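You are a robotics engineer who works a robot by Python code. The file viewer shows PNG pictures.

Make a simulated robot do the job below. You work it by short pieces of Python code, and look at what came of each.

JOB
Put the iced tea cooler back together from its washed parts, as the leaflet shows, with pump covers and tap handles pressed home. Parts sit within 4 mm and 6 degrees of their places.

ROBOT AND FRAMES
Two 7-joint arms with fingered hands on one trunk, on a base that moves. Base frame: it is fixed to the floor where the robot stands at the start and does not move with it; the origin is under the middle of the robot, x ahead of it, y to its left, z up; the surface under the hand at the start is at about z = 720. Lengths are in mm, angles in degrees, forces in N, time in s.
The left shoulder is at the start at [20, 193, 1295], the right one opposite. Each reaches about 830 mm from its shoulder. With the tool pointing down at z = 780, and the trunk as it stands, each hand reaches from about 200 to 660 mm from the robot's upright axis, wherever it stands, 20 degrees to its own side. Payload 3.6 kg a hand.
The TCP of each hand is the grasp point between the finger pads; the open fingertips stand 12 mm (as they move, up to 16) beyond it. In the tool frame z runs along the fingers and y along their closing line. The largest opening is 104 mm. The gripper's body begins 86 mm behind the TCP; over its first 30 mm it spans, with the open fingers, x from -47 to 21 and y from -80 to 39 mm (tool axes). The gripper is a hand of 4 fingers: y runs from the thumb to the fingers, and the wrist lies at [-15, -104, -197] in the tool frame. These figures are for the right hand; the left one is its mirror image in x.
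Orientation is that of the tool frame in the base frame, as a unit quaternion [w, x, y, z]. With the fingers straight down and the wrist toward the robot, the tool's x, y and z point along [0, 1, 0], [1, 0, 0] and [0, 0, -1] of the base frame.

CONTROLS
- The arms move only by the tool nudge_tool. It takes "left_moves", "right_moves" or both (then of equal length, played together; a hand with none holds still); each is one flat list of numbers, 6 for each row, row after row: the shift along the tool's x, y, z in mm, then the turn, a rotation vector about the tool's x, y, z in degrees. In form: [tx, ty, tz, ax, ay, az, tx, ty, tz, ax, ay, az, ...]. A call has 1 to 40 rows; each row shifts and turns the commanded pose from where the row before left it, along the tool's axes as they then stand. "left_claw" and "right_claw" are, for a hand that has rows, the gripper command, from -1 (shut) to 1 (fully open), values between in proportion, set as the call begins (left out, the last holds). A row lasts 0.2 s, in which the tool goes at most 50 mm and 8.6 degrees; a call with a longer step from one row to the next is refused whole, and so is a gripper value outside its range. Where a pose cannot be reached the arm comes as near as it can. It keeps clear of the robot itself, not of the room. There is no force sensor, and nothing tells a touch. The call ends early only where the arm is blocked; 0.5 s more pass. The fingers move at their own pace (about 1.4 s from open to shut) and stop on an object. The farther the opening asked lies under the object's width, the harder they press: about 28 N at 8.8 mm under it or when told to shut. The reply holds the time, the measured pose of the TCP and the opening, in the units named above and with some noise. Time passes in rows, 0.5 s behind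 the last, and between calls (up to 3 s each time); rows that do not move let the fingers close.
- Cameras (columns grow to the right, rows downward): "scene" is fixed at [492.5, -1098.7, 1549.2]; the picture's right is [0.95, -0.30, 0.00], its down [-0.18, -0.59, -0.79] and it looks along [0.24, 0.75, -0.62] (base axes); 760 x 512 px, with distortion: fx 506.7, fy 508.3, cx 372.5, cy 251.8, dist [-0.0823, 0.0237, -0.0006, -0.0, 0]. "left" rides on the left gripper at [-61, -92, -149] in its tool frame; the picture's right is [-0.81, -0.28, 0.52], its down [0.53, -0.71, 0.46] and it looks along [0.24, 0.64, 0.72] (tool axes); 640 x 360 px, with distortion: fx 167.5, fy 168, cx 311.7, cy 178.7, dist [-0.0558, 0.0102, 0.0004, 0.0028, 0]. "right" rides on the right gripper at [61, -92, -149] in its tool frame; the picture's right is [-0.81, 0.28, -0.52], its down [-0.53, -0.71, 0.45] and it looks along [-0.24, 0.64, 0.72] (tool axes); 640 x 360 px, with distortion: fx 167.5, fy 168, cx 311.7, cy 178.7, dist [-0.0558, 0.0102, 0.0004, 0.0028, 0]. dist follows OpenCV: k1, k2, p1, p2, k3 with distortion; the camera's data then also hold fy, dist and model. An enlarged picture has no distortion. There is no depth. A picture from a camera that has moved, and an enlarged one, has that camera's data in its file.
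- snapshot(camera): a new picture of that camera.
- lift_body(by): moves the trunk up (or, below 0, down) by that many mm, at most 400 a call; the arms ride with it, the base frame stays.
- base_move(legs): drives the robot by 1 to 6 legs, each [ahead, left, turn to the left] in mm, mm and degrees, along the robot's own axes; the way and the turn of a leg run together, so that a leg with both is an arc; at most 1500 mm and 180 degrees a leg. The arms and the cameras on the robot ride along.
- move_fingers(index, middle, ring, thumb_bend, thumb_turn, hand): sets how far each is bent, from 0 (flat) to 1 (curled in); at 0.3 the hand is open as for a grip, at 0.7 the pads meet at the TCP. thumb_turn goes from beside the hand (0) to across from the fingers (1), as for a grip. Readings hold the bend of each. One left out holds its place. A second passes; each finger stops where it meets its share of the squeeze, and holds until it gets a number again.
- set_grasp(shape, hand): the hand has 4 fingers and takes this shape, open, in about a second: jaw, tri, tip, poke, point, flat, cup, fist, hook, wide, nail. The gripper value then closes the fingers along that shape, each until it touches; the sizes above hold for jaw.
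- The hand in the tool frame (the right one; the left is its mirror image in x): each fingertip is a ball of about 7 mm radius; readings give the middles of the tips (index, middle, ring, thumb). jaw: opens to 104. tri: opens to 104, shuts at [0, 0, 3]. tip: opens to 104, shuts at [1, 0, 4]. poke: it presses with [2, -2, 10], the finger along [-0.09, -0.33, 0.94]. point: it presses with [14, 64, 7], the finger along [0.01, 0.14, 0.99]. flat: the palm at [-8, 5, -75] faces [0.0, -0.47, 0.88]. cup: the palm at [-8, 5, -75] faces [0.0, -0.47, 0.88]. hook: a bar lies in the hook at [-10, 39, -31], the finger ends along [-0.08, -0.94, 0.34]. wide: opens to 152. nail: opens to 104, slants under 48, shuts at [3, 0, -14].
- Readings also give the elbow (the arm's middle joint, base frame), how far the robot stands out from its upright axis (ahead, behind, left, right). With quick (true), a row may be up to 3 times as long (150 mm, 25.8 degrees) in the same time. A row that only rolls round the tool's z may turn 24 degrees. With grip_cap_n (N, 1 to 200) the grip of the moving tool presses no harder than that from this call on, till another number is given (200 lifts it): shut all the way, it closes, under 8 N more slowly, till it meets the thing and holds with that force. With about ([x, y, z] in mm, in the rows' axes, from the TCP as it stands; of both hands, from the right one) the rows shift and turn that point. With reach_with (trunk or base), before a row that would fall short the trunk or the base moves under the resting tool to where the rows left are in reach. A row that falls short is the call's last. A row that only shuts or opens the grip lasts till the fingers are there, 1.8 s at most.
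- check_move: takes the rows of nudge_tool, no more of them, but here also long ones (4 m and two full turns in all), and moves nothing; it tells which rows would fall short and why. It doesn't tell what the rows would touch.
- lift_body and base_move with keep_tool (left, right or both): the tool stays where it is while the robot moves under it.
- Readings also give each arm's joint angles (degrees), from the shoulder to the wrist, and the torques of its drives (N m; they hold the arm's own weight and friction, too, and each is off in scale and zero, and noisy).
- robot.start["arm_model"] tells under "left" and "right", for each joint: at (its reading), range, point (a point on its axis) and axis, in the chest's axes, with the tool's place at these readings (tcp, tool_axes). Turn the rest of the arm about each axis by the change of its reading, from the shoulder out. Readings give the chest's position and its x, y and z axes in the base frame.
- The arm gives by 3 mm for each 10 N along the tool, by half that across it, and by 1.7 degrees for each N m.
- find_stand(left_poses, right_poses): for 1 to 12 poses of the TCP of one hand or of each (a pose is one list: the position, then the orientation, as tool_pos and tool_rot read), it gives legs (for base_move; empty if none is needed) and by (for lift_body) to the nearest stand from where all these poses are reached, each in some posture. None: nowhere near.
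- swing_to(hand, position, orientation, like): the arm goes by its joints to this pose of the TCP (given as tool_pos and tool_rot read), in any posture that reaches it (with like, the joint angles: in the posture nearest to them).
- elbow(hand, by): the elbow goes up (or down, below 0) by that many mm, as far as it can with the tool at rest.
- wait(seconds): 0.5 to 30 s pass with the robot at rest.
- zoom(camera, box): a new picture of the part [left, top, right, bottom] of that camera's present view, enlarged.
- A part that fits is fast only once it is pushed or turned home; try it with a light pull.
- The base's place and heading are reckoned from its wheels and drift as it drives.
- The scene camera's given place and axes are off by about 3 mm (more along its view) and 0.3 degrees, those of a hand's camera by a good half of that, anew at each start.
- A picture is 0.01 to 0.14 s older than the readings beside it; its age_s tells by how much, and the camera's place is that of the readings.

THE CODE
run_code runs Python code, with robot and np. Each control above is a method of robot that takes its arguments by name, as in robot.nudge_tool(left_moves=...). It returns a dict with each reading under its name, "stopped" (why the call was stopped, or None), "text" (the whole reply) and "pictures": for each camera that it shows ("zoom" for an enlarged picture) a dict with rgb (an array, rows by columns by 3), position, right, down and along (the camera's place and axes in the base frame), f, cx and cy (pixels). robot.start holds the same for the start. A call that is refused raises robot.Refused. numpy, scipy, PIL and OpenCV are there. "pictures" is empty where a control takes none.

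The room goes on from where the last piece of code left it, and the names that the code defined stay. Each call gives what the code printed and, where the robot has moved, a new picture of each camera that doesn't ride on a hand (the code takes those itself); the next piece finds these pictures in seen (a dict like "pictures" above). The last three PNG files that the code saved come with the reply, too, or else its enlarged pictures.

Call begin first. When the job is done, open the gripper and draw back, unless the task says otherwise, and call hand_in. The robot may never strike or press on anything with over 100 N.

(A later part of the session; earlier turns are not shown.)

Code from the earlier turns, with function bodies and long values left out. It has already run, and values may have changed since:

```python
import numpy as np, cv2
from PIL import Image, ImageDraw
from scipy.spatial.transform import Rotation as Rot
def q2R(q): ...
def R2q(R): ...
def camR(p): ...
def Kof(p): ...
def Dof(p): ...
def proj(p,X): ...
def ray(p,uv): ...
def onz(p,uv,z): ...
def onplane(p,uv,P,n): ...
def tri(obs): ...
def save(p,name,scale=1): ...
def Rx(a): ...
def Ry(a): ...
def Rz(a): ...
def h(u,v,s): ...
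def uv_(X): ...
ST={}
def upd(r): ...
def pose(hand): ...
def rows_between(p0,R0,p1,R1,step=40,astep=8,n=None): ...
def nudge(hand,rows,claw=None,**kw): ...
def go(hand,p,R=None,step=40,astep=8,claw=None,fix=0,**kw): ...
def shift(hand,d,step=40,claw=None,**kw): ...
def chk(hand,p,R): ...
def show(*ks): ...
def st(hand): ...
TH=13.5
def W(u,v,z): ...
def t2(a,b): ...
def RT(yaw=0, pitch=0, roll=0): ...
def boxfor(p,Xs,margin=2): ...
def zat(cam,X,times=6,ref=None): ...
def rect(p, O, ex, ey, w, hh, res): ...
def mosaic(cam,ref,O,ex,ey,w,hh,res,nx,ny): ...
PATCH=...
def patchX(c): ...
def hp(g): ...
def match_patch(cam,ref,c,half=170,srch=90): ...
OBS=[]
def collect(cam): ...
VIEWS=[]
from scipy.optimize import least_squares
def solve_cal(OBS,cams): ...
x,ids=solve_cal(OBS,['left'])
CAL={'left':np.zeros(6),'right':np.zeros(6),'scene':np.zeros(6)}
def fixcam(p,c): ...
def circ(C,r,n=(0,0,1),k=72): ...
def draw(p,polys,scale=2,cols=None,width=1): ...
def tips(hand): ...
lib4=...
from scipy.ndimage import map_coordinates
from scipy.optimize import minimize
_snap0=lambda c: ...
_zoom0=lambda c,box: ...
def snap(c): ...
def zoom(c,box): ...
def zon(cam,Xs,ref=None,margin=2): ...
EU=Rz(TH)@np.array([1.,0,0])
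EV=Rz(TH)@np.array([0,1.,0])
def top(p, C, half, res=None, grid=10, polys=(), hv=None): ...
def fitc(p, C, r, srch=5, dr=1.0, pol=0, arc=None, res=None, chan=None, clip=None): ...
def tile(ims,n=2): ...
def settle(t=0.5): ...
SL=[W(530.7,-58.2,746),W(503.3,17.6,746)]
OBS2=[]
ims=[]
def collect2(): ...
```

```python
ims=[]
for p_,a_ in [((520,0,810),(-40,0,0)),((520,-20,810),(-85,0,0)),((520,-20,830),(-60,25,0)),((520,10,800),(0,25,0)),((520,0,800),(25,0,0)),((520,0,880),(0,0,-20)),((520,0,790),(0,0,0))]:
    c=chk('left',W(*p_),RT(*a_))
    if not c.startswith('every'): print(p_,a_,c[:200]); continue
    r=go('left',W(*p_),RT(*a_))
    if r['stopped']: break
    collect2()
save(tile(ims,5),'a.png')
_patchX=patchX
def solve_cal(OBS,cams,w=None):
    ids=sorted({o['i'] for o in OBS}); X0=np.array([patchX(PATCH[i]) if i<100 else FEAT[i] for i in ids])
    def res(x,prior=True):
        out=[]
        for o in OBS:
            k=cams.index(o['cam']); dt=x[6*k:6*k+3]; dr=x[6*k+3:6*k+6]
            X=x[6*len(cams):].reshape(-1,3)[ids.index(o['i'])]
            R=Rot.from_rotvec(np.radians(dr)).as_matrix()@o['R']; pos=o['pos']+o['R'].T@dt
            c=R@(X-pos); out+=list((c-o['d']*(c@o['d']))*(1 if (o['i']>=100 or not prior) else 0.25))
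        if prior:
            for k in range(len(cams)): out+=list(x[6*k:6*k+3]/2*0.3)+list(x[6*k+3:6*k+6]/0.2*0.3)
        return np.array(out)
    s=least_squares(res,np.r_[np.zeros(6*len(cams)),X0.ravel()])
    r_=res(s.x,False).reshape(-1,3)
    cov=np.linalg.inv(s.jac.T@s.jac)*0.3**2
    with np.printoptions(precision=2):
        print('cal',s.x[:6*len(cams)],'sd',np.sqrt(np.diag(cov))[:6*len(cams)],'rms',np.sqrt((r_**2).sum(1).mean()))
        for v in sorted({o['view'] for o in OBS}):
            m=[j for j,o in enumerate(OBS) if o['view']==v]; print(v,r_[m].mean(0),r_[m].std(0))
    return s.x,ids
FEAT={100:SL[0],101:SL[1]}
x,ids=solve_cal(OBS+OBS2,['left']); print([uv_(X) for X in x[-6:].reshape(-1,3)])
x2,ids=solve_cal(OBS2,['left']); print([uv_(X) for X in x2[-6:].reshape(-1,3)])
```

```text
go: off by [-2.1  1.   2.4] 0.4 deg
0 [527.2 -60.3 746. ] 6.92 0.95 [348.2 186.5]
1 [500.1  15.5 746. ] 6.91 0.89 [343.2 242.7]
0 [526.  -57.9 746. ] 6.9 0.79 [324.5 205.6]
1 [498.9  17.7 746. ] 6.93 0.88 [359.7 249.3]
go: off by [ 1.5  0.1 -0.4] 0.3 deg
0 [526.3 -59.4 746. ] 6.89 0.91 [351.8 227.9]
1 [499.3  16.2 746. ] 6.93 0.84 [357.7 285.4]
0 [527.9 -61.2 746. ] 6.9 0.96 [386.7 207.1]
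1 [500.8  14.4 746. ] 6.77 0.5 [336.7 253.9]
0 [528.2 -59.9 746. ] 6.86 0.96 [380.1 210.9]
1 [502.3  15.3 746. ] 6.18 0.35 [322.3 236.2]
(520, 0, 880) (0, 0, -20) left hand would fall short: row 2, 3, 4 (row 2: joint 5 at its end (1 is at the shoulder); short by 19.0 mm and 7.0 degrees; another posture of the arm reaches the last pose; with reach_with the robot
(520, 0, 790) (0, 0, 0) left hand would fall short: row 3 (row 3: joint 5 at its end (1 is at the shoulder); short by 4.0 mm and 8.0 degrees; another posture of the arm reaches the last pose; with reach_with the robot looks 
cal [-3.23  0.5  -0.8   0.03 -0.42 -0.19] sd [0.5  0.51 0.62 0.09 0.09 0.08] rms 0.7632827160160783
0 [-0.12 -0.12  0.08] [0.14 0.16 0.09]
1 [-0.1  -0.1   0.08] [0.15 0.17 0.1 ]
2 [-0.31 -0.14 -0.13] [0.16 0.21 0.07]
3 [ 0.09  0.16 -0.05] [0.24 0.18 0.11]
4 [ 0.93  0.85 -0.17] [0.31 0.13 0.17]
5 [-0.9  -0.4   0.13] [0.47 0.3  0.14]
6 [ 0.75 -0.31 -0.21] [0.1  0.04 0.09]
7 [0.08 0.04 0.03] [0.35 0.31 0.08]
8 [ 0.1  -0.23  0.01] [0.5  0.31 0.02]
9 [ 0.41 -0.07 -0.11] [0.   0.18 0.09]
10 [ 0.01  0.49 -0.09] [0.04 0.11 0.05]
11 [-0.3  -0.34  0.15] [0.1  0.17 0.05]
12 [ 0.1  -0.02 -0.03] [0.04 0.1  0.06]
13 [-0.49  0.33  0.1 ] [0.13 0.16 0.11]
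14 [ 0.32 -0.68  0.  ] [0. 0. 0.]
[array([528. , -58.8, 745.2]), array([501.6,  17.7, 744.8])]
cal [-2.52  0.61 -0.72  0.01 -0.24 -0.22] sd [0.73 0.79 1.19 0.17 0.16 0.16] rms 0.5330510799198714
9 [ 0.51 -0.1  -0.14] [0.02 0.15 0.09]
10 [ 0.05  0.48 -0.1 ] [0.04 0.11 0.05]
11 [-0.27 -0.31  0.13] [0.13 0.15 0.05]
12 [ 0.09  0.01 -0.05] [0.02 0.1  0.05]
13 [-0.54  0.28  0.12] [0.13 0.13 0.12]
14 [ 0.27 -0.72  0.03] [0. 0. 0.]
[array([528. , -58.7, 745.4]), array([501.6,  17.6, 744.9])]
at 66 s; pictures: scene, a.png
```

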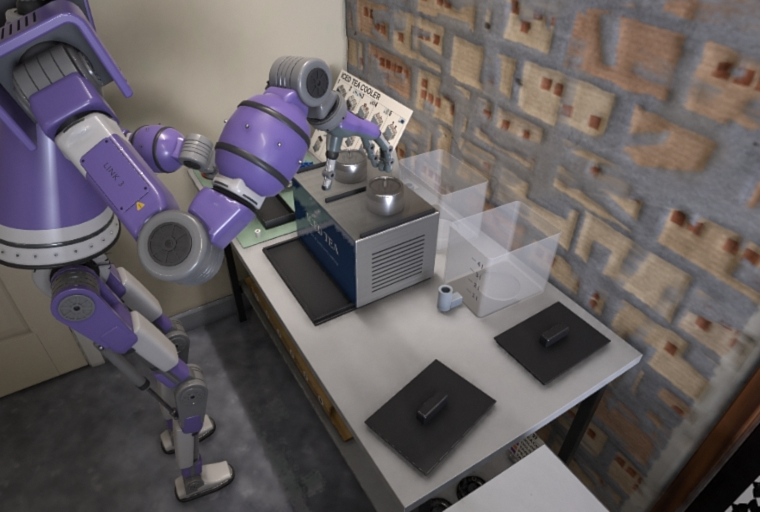

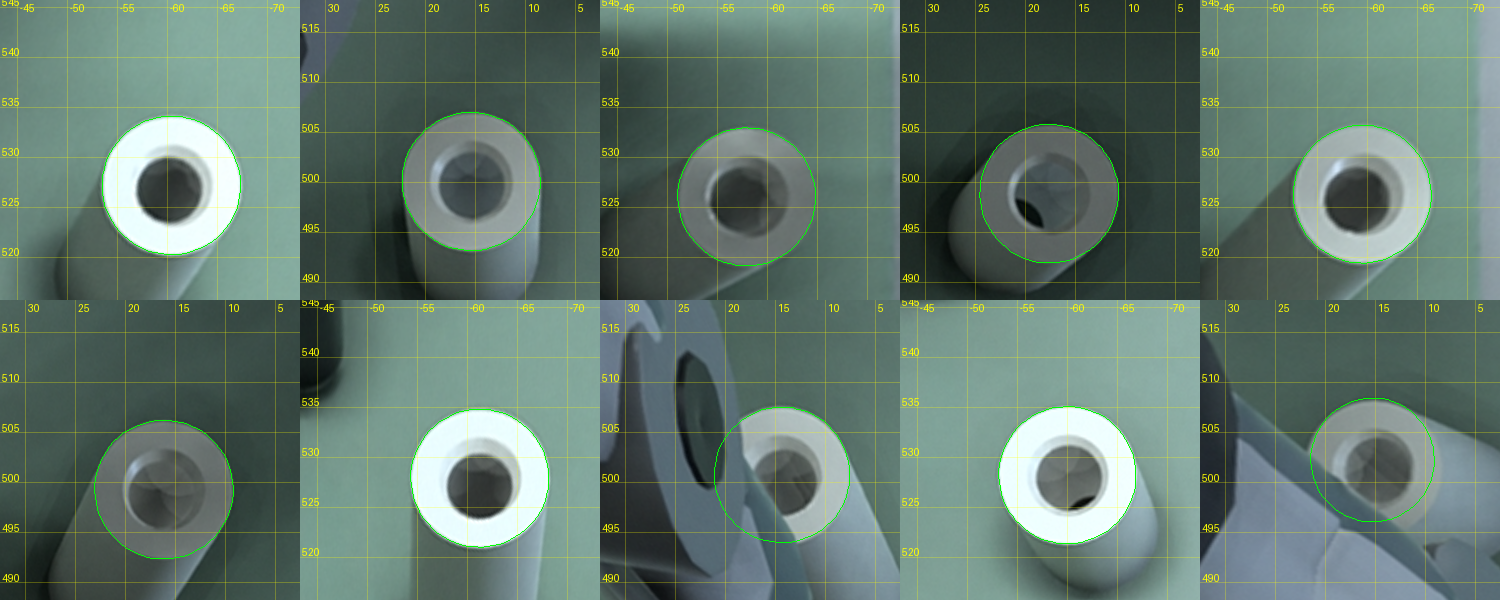

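```python
CAL['left']=np.array([-3.0,0.5,-0.8,0.03,-0.38,-0.2]); SL=[W(528,-58.8,745.1),W(501.6,17.7,745.1)]
st('left')
r=shift('left',[0,0,100]); st('left')
c=chk('left',W(620,200,900),RT(0)); print(c[:300])
```

```text
left [505.2 121.7 799.3] w 98.3 q [10.8, 26.6, -41.6, 112.8, 163.6, 82.0, -107.0] elb [168.7, 218.4, 1008.7]
left [504.1 123.7 900.4] w 98.3 q [9.3, 20.3, -30.9, 129.9, 163.9, 97.5, -123.6] elb [169.9, 192.4, 995.6]
left hand would fall short: row 2, 3, 4, 5 (row 2: the arm would meet the robot's body; short by 37.0 mm and 4.0 degrees; another posture of the arm reaches the last pose; with reach_with the robot looks for a place from which the rows are in reach)
left fingertips at the last pose, as now bent (bas
at 67 s; pictures: scene
```

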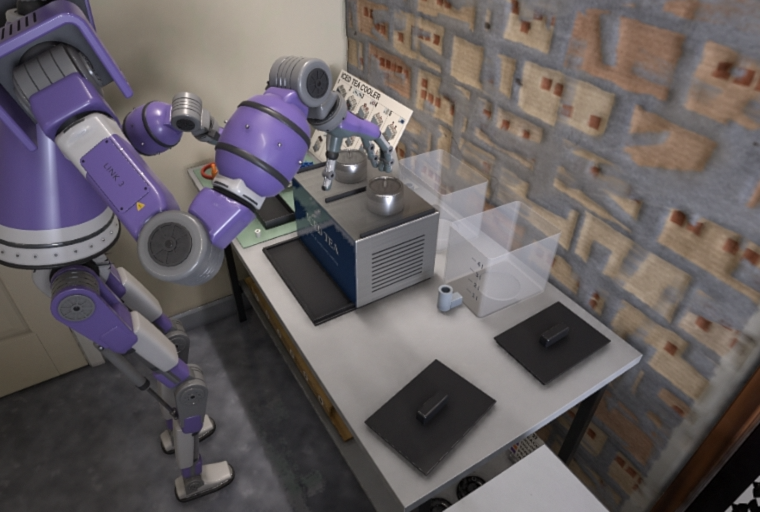

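```python
lib5=r'''
AM=robot.start['arm_model']
def fk(hand,q,chest=None):
    m=AM[hand]; R=np.eye(3); t=np.zeros(3); pts=[]
    for i in range(7):
        a=np.array(m['axis'][i]); p=np.array(m['point'][i]); pts.append(R@p+t)
        Ri=Rot.from_rotvec(a/np.linalg.norm(a)*np.radians(q[i]-m['at'][i])).as_matrix()
        t=R@(p-Ri@p)+t; R=R@Ri
    cp,cR=chest or (np.array(ST['chest position']),np.array(ST['chest axes']).T)
    return cp+cR@(R@np.array(m['tcp'])+t), cR@R@np.array(m['tool_axes']).T, np.array([cp+cR@p for p in pts])
QL=[35,40,5,100,40,-85,5]
def swing(hand,p,R,like=None):
    r=upd(robot.swing_to(hand=hand,position=[float(a) for a in p],orientation=[float(a) for a in R2q(R)],like=like or QL)); st(hand); return r
def mv(hand,p,R=None,**kw):
    R=pose(hand)[1] if R is None else R
    c=chk(hand,p,R)
    if not c.startswith('every'): raise RuntimeError(c[:400])
    r=go(hand,p,R,**kw)
    if r['stopped']: raise RuntimeError('stopped')
    return r
'''
open('lib5.py','w').write(lib5); exec(lib5)
for hd in ['left','right']:
    a=fk(hd,ST[hd+'_joint angles']); print(a[0],pose(hd)[0],a[2][3],a[2][5])
mv('left',W(560,80,1030)); st('left')
swing('left',W(600,150,1030),RT(0))
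print(ST['stands out'])
```

```text
[502.6 124.9 899.2] [504.1 123.7 900.4] [167.7 192.  995.9] [ 411.1   71.8 1096.3]
[ 694.1 -325.4 1100.1] [ 696.6 -327.3 1100.5] [ 403.2 -504.5 1129.1] [ 604.1 -381.1 1297. ]
go: off by [-4.5 -0.2 -3.3] 0.3 deg
left [ 521.4  208.3 1026.7] w 98.3 q [22.0, 0.9, -0.2, 138.4, 164.5, 113.9, -165.1] elb [259.1, 119.1, 990.9]
left [ 547.7  286.1 1030.6] w 98.3 q [22.5, 39.4, 2.2, 125.5, 35.6, -93.5, 20.4] elb [205.8, 309.7, 1064.2]
[508.0, 260.0, 466.0, 520.0]
at 74 s; pictures: scene
```

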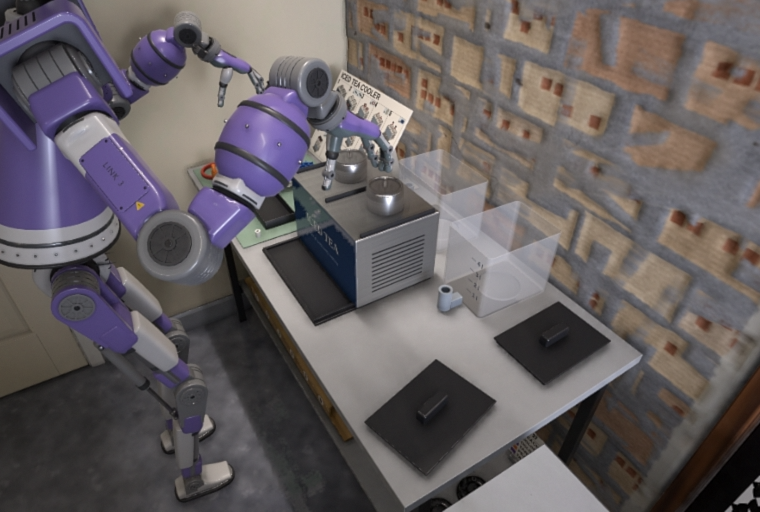

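```python
def tmos(cam,ref,u0,u1,v0,v1,zp,res,nx=2,ny=2,grid=20):
    O=W(u1,v1,zp); M_=mosaic(cam,ref,O,-EV,-EU,v1-v0,u1-u0,res,nx,ny)
    im=Image.fromarray(M_); d=ImageDraw.Draw(im,'RGBA')
    for u in np.arange(np.ceil(u0/grid)*grid,u1,grid):
        y=(u1-u)/res; d.line([0,y,im.width,y],fill=(255,255,0,50)); d.text((2,y-11),'%g'%u,fill=(255,255,0,255))
    for v in np.arange(np.ceil(v0/grid)*grid,v1,grid):
        x=(v1-v)/res; d.line([x,0,x,im.height],fill=(255,255,0,50)); d.text((x+2,2),'%g'%v,fill=(255,255,0,255))
    return np.array(im)
mv('left',W(640,290,960),RT(0)); settle(); A1=snap('left'); print(uv_(A1['position']))
save(tmos('left',A1,460,860,-120,440,746,0.4,4,4),'a.png'); save(A1,'l.png',1.5)
```

```text
[ 549.9  230.9 1111.7]
at 76 s; pictures: scene, a.png, l.png
```

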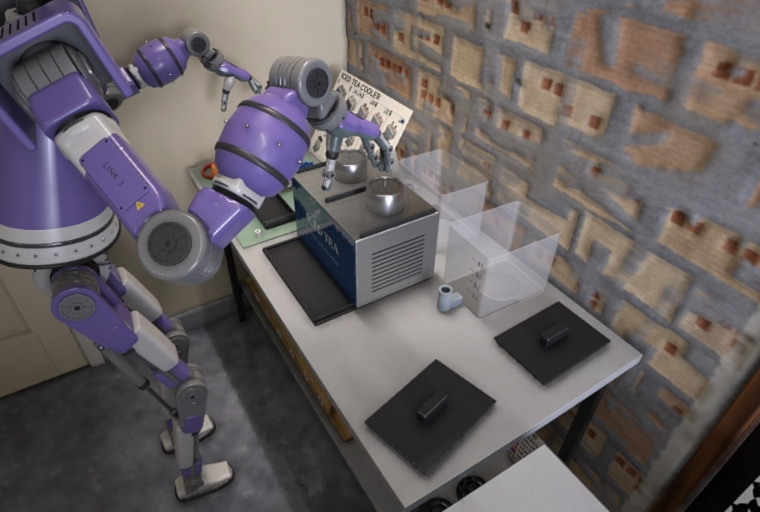

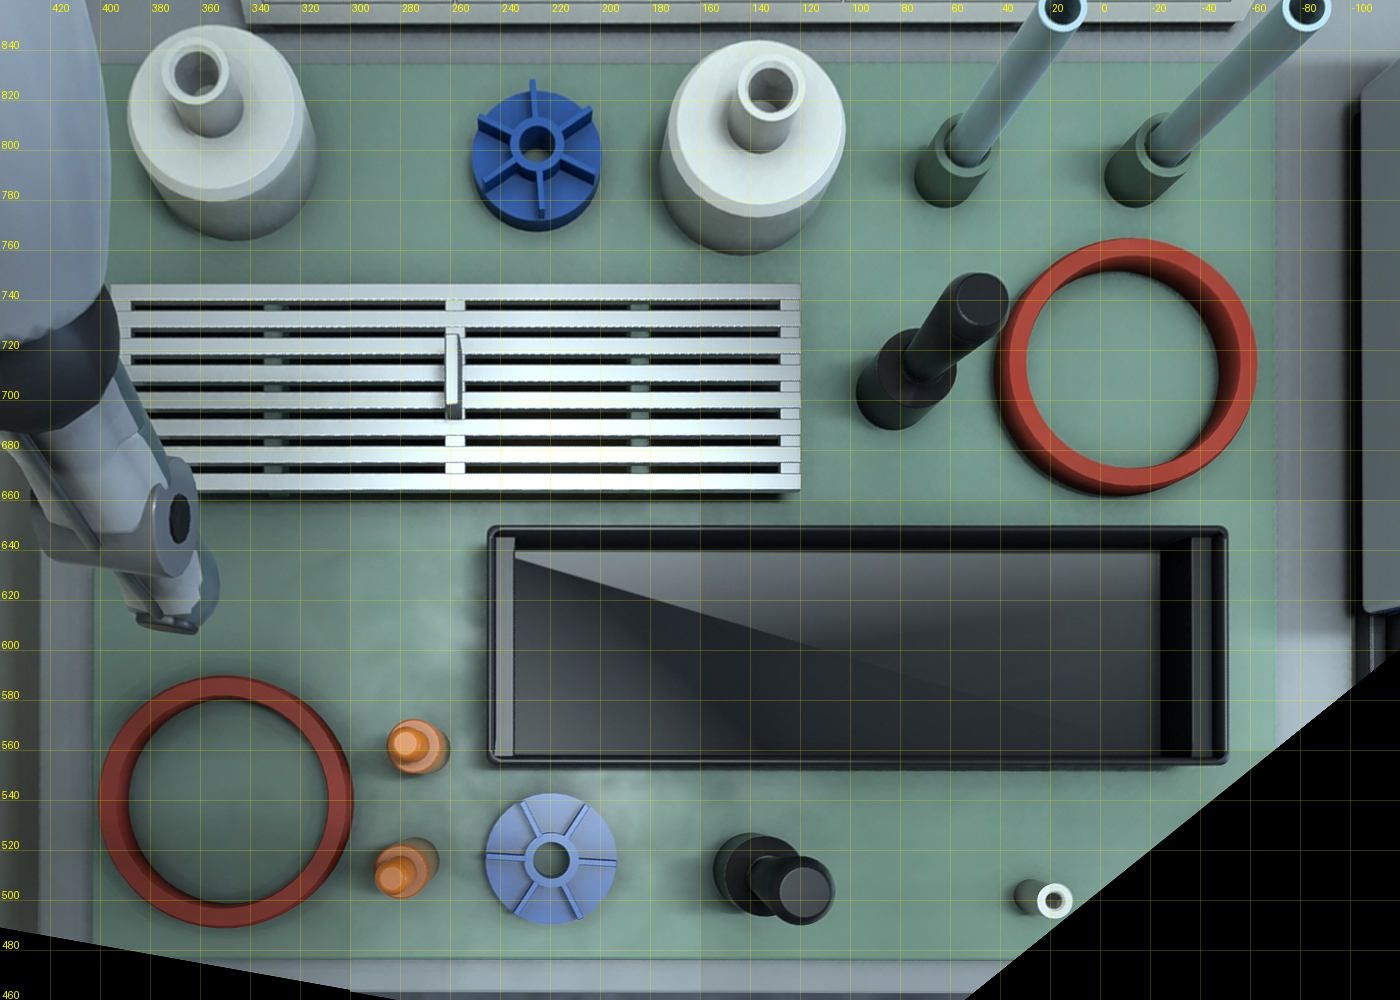

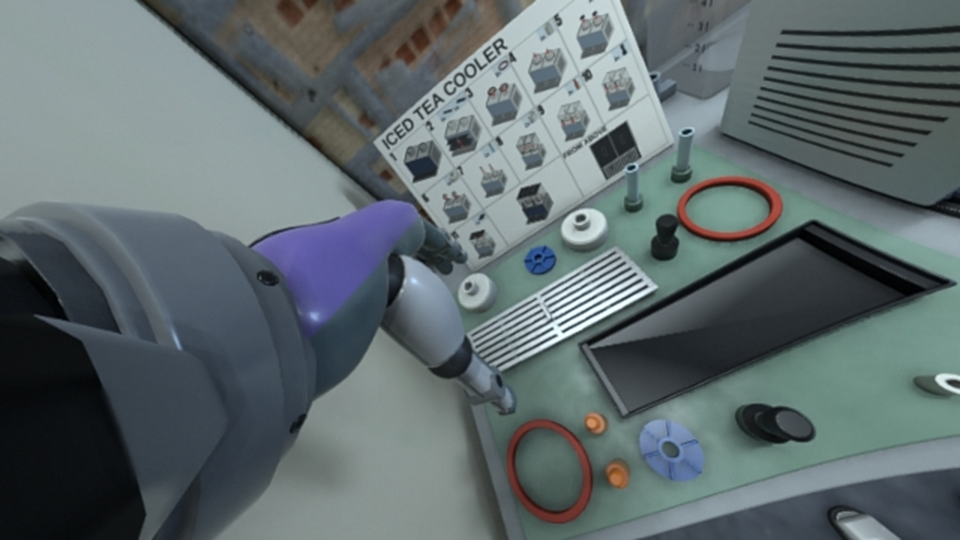

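```python
mv('left',W(600,20,960),RT(20)); settle(); A2=snap('left'); print(uv_(A2['position']))
save(tmos('left',A2,460,860,-120,440,746,0.4,4,4),'a.png'); 
save(tmos('left',A2,490,650,-470,-100,730,0.27,4,2,10),'b.png'); save(A2,'l.png',1.5)
```

```text
[ 531.8  -66.4 1110.7]
at 78 s; pictures: scene, a.png, b.png, l.png
```

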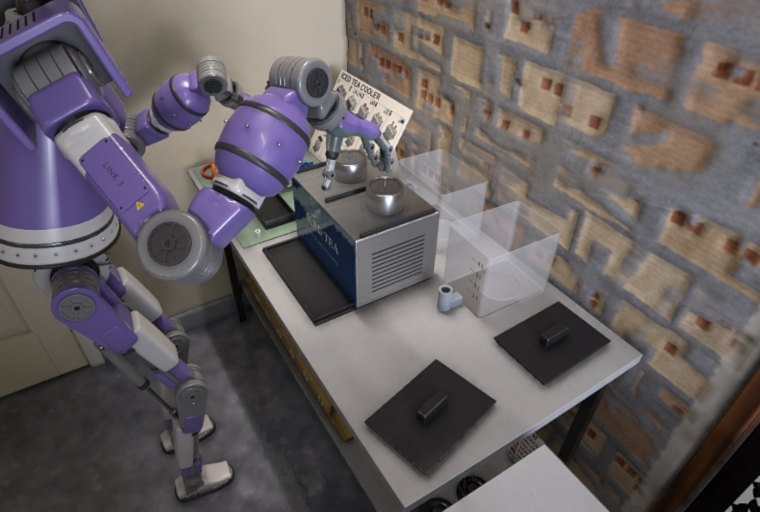

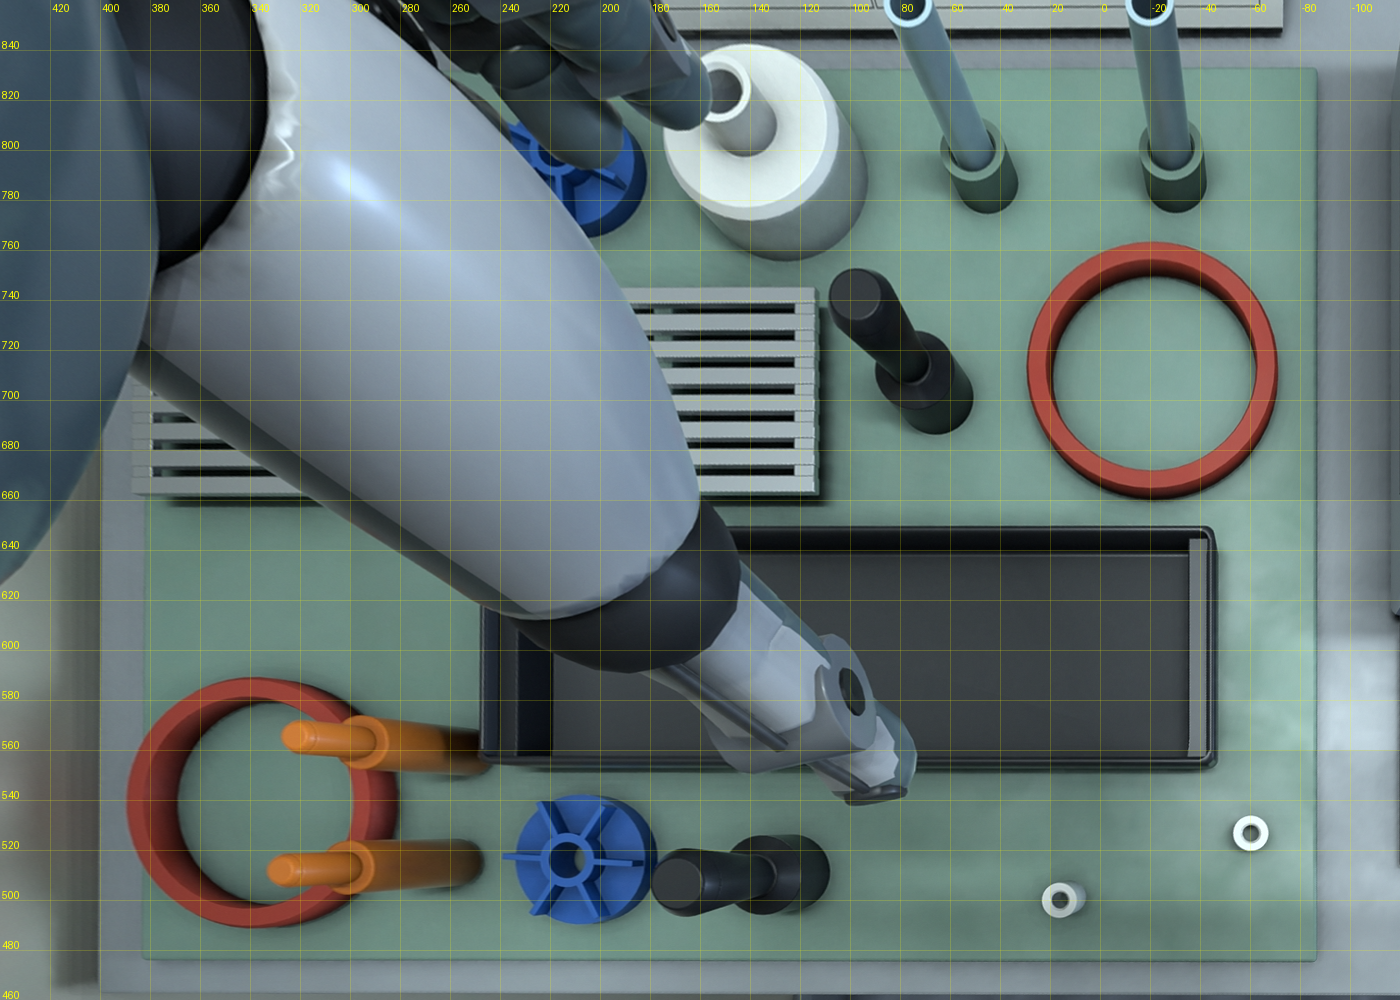

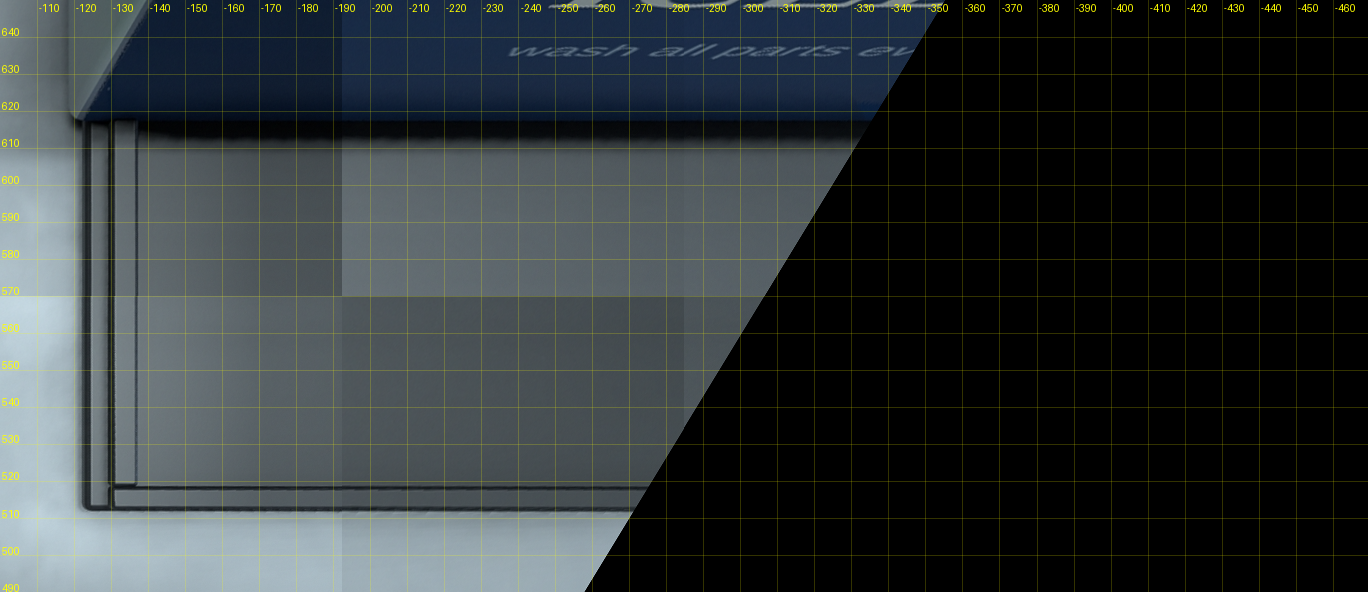

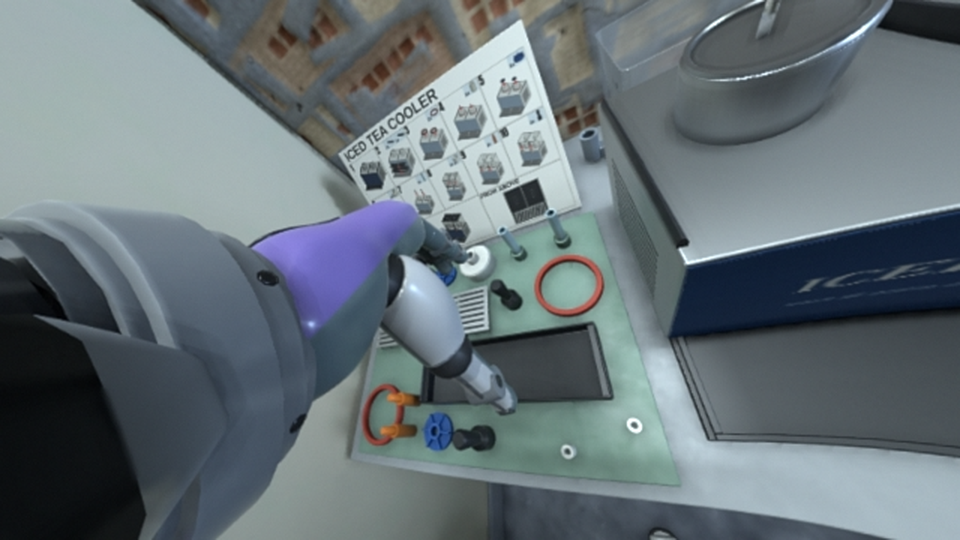

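```python
def trip(items):
    A=np.zeros((3,3));b=np.zeros(3);rs=[]
    for o,X in items:
        o=np.array(o);d=np.array(X)-o;d/=np.linalg.norm(d);M_=np.eye(3)-np.outer(d,d);A+=M_;b+=M_@o;rs.append((o,M_))
    X=np.linalg.solve(A,b); return X,[round(float(np.linalg.norm(M_@(X-o))),2) for o,M_ in rs]
def m2(a): return W(860-0.4*a[1],440-0.4*a[0],746)
PARTS={}
for nm,a,b in [('mat BR',(1275,61),(1317,68)),('mat FL',(93,959),(142,959)),('trayBL',(488,526),(480,526)),('trayBR',(1228,527),(1215,527)),('trayFR',(1228,763),(1217,763)),('ledgeBR',(1210,538),(1207,539)),
  ('grateBR',(800,284),(814,288)),('grateFR',(800,490),(814,492)),('gasket2',(1133,362),(1152,364)),('gasket1',(224,801),(246,800)),
  ('handle2',(983,299),(855,294)),('handle1',(805,890),(677,884)),('imp1',(550,860),(567,860)),('imp2',(537,144),(557,148)),('piston2',(405,744),(296,736)),('piston1',(391,878),(283,870)),('pshoulder',(414,746),(363,742)),
  ('cover2',(772,88),(719,88)),('cover2sh',(759,122),(751,124)),('tube1',(1062,8),(908,4)),('tube2',(1307,8),(1150,4)),('holder2',(1163,143),(1171,148)),('sleeveB',(1054,901),(1059,900))]:
    X,e=trip([(A1['position'],m2(a)),(A2['position'],m2(b))]); PARTS[nm]=uv_(X); print(nm,uv_(X),e)
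```

```text
mat BR [852.3 -88.1 723.5] [0.71, 0.71]
mat FL [471.9 414.6 720.7] [0.61, 0.61]
trayBL [648.4 244.7 749.9] [0.09, 0.09]
trayBR [647.4 -46.4 752.2] [0.15, 0.15]
trayFR [554.6 -47.1 751.3] [0.13, 0.13]
ledgeBR [644.2 -42.9 747.4] [0.23, 0.23]
grateBR [749.5 118.  739. ] [0.56, 0.56]
grateFR [666.  117.9 739. ] [0.22, 0.22]
gasket2 [719.4 -19.6 736.3] [0.15, 0.15]
gasket1 [539.8 354.  735. ] [0.48, 0.48]
handle2 [712.   73.9 799.6] [0.45, 0.45]
handle1 [510.4 134.6 799.6] [0.3, 0.3]
imp1 [515.4 219.7 737.5] [0.21, 0.21]
imp2 [808.7 225.1 736.1] [0.46, 0.46]
piston2 [561.  272.  792.6] [0.24, 0.24]
piston1 [514.3 276.9 792.3] [0.25, 0.25]
pshoulder [561.  271.6 769.4] [0.17, 0.17]
cover2 [805.9 137.9 770.4] [0.5, 0.5]
cover2sh [807.9 137.5 749.9] [0.4, 0.4]
tube1 [803.4  52.4 808.5] [0.73, 0.73]
tube2 [802.7 -28.  809.3] [0.74, 0.74]
holder2 [804.9 -27.9 741.6] [0.73, 0.73]
sleeveB [499.5  17.  743.6] [0.26, 0.26]
at 78 s; pictures: none, as the robot has not moved
```

```python
mv('left',W(520,-150,960),RT(-30)); settle(); st('left'); A3=snap('left'); print(uv_(A3['position']))
save(tmos('left',A3,490,650,-470,-100,730,0.27,4,2,10),'a.png'); save(A3,'l.png',1.5)
B1=snap('right'); print(uv_(B1['position']))
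save(tmos('right',B1,490,650,-470,-100,730,0.27,4,2,10),'b.png')
```

```text
go: off by [-0.4 -2.4  0.5] 0.2 deg
left [541.1 -26.7 959.8] w 98.3 q [25.1, 13.9, -41.2, 129.2, 9.7, -93.6, 20.1] elb [254.5, 174.2, 1004.6]
[ 409.8 -156.2 1111.7]
[ 499.  -436.9 1250. ]
at 81 s; pictures: scene, a.png, l.png, b.png
```

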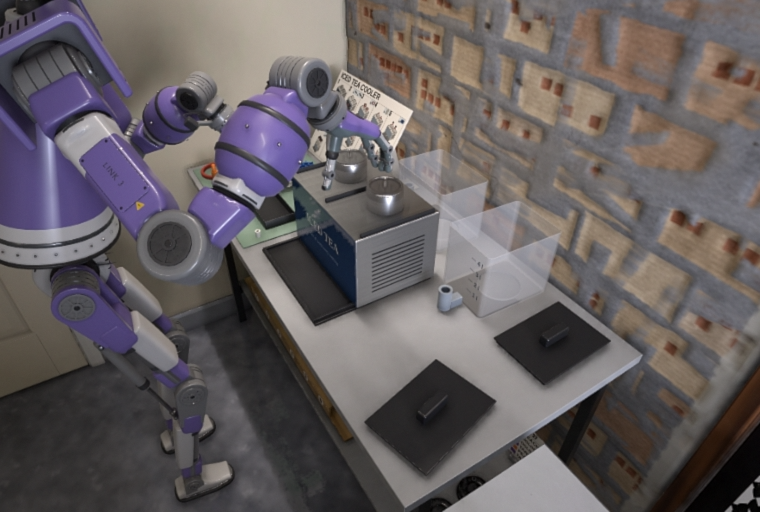

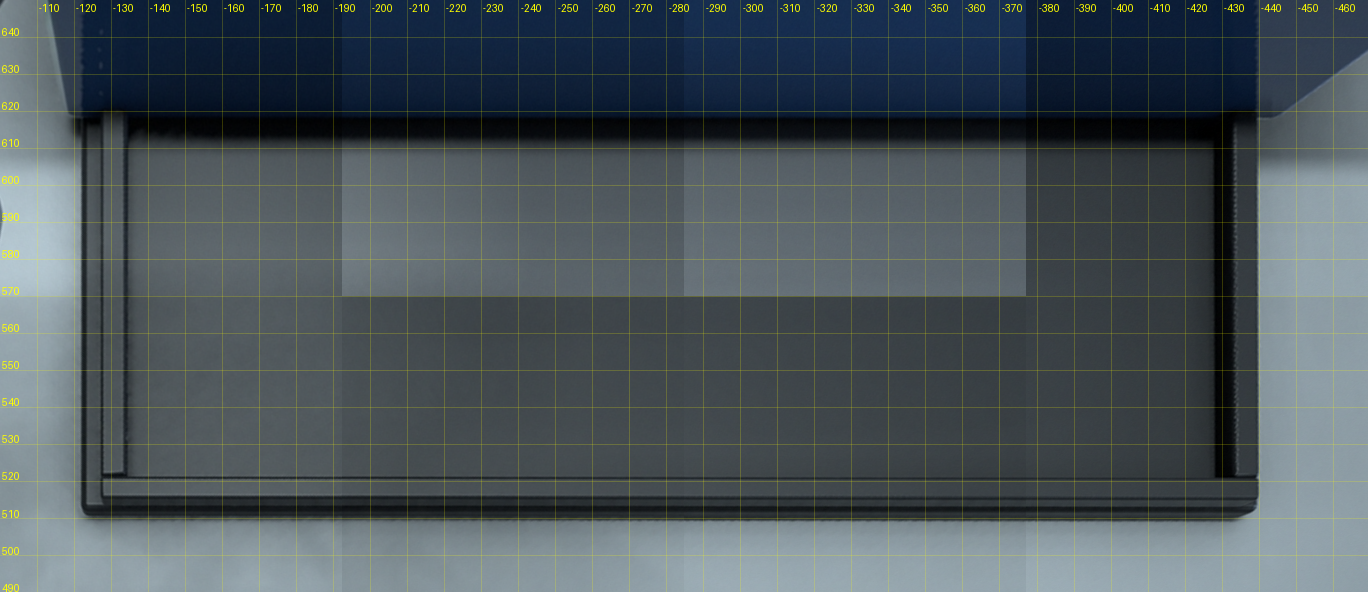

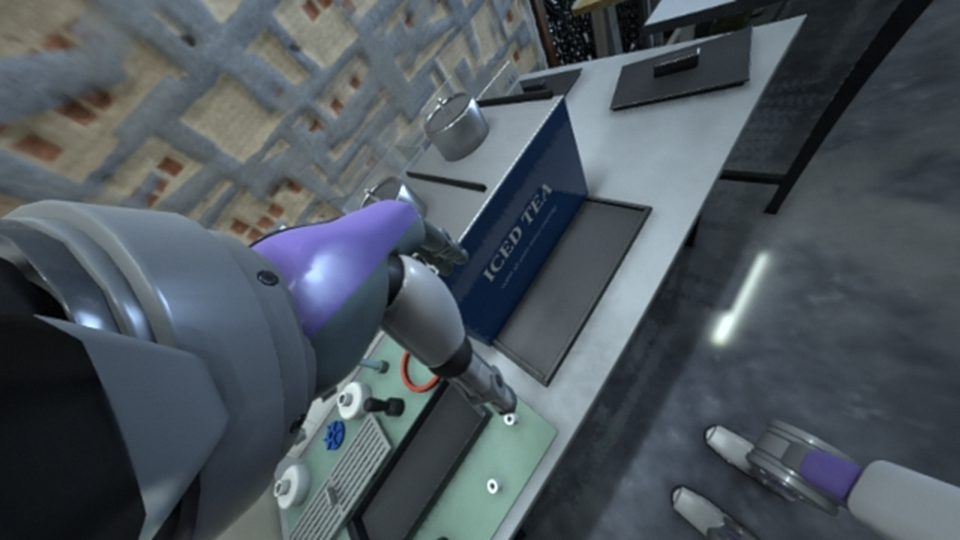

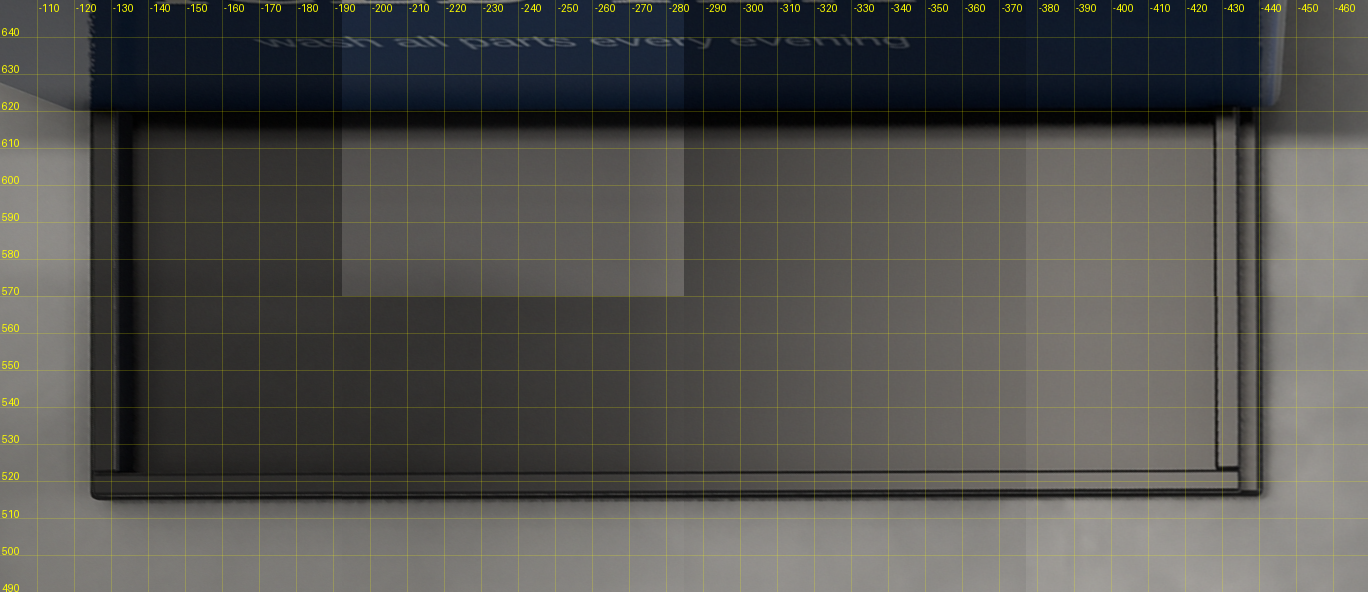

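```python
mv('left',W(600,280,1020),RT(0)); st('left')
mv('right',W(500,-200,1080),RT(20)); st('right')
def collect3(cam,leaf=True):
    settle(0.6); ref=snap(cam)
    for i,C in enumerate(SL):
        uv=proj(ref,C)
        if not(20<uv[0]<620 and 20<uv[1]<340): continue
        zz=zat(cam,C,6,ref); c,rr,s=fitc(zz,C,7,6,0.5,pol=-1); print(i,uv_(c),round(rr,2),round(s,2),uv)
        ims.append(top(zz,C,15,0.1,5,[circ(c,rr)]))
        if s>0.7:
            d=camR(zz)@(c-zz['position'])
            OBS3.append(dict(cam=cam,i=100+i,pos=zz['raw_position'],R=zz['raw_R'],d=d/np.linalg.norm(d),view=len(VIEWS)))
    if leaf:
        for i,c in enumerate(PATCH):
            if i not in (0,2,5,7,8,9): continue
            m=match_patch(cam,ref,c)
            if m: OBS3.append(dict(cam=cam,i=i,pos=ref['raw_position'],R=ref['raw_R'],d=m[0],view=len(VIEWS)))
    VIEWS.append(ref)
OBS3=[];ims=[]
mv('right',W(490,-60,1000),RT(20)); st('right'); collect3('right')
for p_,a_ in [((500,-50,850),(20,0,0)),((500,-40,830),(55,0,0)),((490,-30,830),(85,0,0)),((510,-40,830),(0,0,0)),((510,-40,850),(40,15,0))]:
    c=chk('right',W(*p_),RT(*a_))
    if not c.startswith('every'): print(p_,a_,c[:200]); continue
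    mv('right',W(*p_),RT(*a_)); st('right'); collect3('right')
save(tile(ims,5),'a.png')
x,ids=solve_cal(OBS+OBS2+OBS3,['left','right']); print([uv_(X) for X in x[-6:].reshape(-1,3)])
```

```text
go: off by [-1.3  4.9  0.9] 0.5 deg
left [ 516.8  417.2 1020.9] w 98.3 q [13.2, 49.7, 18.3, 108.5, 51.5, -80.3, 3.6] elb [157.6, 340.0, 1103.4]
Traceback (most recent call last):
  File "code25", line 3, in <module>
    mv('right',W(500,-200,1080),RT(20)); st('right')
    ~~^^^^^^^^^^^^^^^^^^^^^^^^^^^^^^^^^
RuntimeError: right hand would fall short: row 5, 6 (row 5: joint 4 at its end (1 is at the shoulder); short by 27.0 mm and 1.0 degrees; the last pose is in reach with the trunk moved by -350.0 mm; with reach_with the robot looks for a place from which the rows are in reach)
right fingertips at the last pose, as now bent (base frame): [[579.0, -40.0, 1077.0], [589.0, -54.0, 1076.0], [598.0, -68.0, 1080.0], [484
at 83 s; pictures: scene
```

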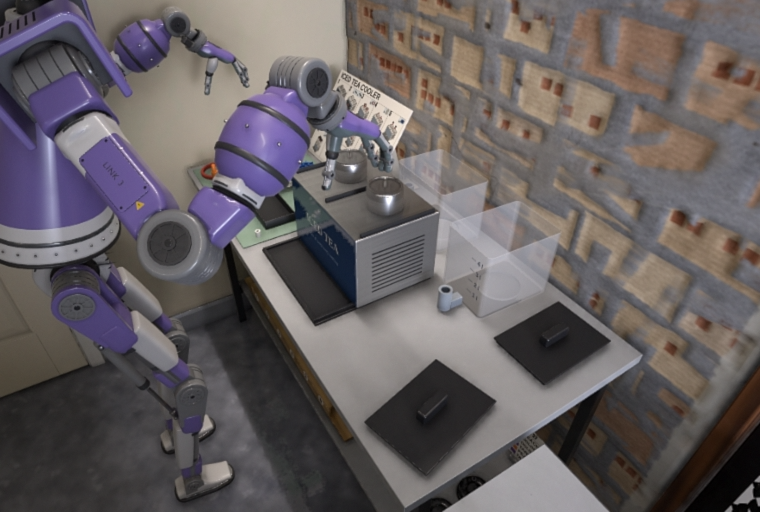

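```python
settle(); st('left')
mv('right',W(580,-200,1060),RT(20)); st('right')
def collect3(cam,leaf=True):
    settle(0.6); ref=snap(cam)
    for i,C in enumerate(SL):
        uv=proj(ref,C)
        if not(20<uv[0]<620 and 20<uv[1]<340): continue
        zz=zat(cam,C,6,ref); c,rr,s=fitc(zz,C,7,6,0.5,pol=-1); print(i,uv_(c),round(rr,2),round(s,2),uv)
        ims.append(top(zz,C,15,0.1,5,[circ(c,rr)]))
        if s>0.7:
            d=camR(zz)@(c-zz['position'])
            OBS3.append(dict(cam=cam,i=100+i,pos=zz['raw_position'],R=zz['raw_R'],d=d/np.linalg.norm(d),view=len(VIEWS)))
    if leaf:
        for i,c in enumerate(PATCH):
            if i not in (0,2,5,7,8,9): continue
            m=match_patch(cam,ref,c)
            if m: OBS3.append(dict(cam=cam,i=i,pos=ref['raw_position'],R=ref['raw_R'],d=m[0],view=len(VIEWS)))
    VIEWS.append(ref)
OBS3=[];ims=[]
mv('right',W(530,-80,990),RT(20)); st('right'); collect3('right')
for p_,a_ in [((510,-60,850),(20,0,0)),((510,-50,830),(55,0,0)),((500,-30,830),(85,0,0)),((520,-50,830),(0,0,0)),((520,-40,850),(40,10,0))]:
    c=chk('right',W(*p_),RT(*a_))
    if not c.startswith('every'): print(p_,a_,c[:200]); continue
    mv('right',W(*p_),RT(*a_)); st('right'); collect3('right')
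save(tile(ims,5),'a.png')
x,ids=solve_cal(OBS+OBS2+OBS3,['left','right']); print([uv_(X) for X in x[-6:].reshape(-1,3)])
```

```text
left [ 516.8  417.2 1020.9] w 98.3 q [13.2, 49.7, 18.2, 108.6, 51.4, -80.2, 3.6] elb [156.0, 339.6, 1102.4]
go: off by [ 2.4 -0.  -0.2] 0.5 deg
right [ 613.1  -59.1 1059.8] w 103.8 q [48.4, 24.3, -37.5, 128.8, 29.9, -104.2, 34.7] elb [481.3, -345.9, 1078.4]
go: off by [-1.4  1.4 -3.9] 0.3 deg
right [532.6  47.3 986.1] w 103.8 q [44.8, 11.6, -59.9, 123.4, 10.3, -101.3, 47.3] elb [447.9, -276.2, 1042.2]
0 [530.3 -58.9 745.1] 6.93 0.87 [246.6 239.4]
1 [503.3  17.  745.1] 6.93 0.89 [212.2 220.9]
go: off by [ 1.1 -1.1  2.6] 0.4 deg
right [511.   59.6 852.6] w 103.8 q [34.9, 14.2, -69.7, 108.3, -2.4, -79.1, 53.1] elb [404.1, -298.4, 1013.9]
0 [529.1 -57.  745.1] 6.91 0.88 [280.3 224.9]
1 [502.2  18.9 745.1] 6.91 0.91 [235.8 199.1]
go: off by [-1.6  2.3  1.1] 0.3 deg
right [506.   72.7 831.1] w 103.8 q [46.1, 19.9, -77.3, 101.8, 23.4, -56.5, 24.0] elb [454.9, -315.8, 1049.0]
0 [528.1 -58.8 745.1] 6.89 0.82 [291.8 233.8]
1 [501.1  16.8 745.1] 6.89 0.88 [267.7 187.7]
right [493.2  87.8 829.6] w 103.8 q [58.5, 18.2, -86.7, 92.7, 56.1, -45.4, -12.6] elb [500.6, -298.1, 1088.5]
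0 [527.6 -58.9 745.1] 6.76 0.15 [290.8 254.6]
1 [500.8  16.3 745.1] 7.11 0.56 [289.5 201.3]
go: off by [-0.9 -0.3  1.7] 0.4 deg
right [516.4  72.5 831.7] w 103.8 q [30.5, 4.4, -67.6, 97.7, -15.3, -86.4, 67.3] elb [371.9, -249.6, 1003.6]
0 [529.3 -58.5 745.1] 6.9 0.92 [285.9 227.2]
1 [502.4  17.2 745.1] 6.9 0.93 [229.4 217.5]
right [515.4  81.4 850.3] w 103.8 q [39.6, 20.4, -75.2, 107.0, 1.8, -57.1, 43.9] elb [428.2, -325.7, 1031.3]
0 [528.9 -56.5 745.1] 6.94 0.83 [280.4 252.6]
1 [501.8  19.6 745.1] 6.93 0.9 [243.6 213. ]
cal [-3.07  0.15 -1.1   0.07 -0.36 -0.17  2.23  0.05 -3.21  0.1   0.21 -0.15] sd [0.46 0.49 0.5  0.09 0.08 0.07 0.46 0.5  0.5  0.08 0.07 0.06] rms 0.8451364658148449
0 [-0.11 -0.06  0.09] [0.13 0.2  0.1 ]
1 [-0.08 -0.04  0.09] [0.13 0.2  0.11]
2 [-0.24 -0.08 -0.09] [0.15 0.24 0.04]
3 [ 0.06 -0.09  0.09] [0.27 0.35 0.17]
4 [ 0.95  0.78 -0.15] [0.32 0.28 0.14]
5 [-0.97 -0.44  0.18] [0.41 0.3  0.21]
6 [ 0.84 -0.42 -0.25] [0.16 0.1  0.1 ]
7 [-0.04  0.22  0.16] [0.38 0.36 0.11]
8 [ 0.2  -0.33  0.03] [0.49 0.28 0.06]
9 [ 0.47 -0.06 -0.15] [0.02 0.04 0.08]
10 [ 0.    0.48 -0.1 ] [0.02 0.04 0.08]
11 [-0.41 -0.29  0.15] [0.01 0.12 0.05]
12 [ 0.02 -0.04 -0.  ] [0.09 0.08 0.06]
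13 [-0.45  0.35  0.06] [0.07 0.1  0.11]
14 [ 0.54 -0.81 -0.06] [0. 0. 0.]
15 [-0.23 -0.45 -0.22] [0.21 0.2  0.15]
16 [0.48 0.65 0.15] [0.23 0.19 0.16]
17 [-0.08 -1.22 -0.19] [0.21 0.07 0.33]
19 [-0.55 -0.01  0.  ] [0.21 0.22 0.08]
20 [0.44 1.07 0.14] [0.13 0.19 0.22]
[array([528.4, -59.1, 745. ]), array([501.5,  17.6, 744.8])]
at 99 s; pictures: scene, a.png
```

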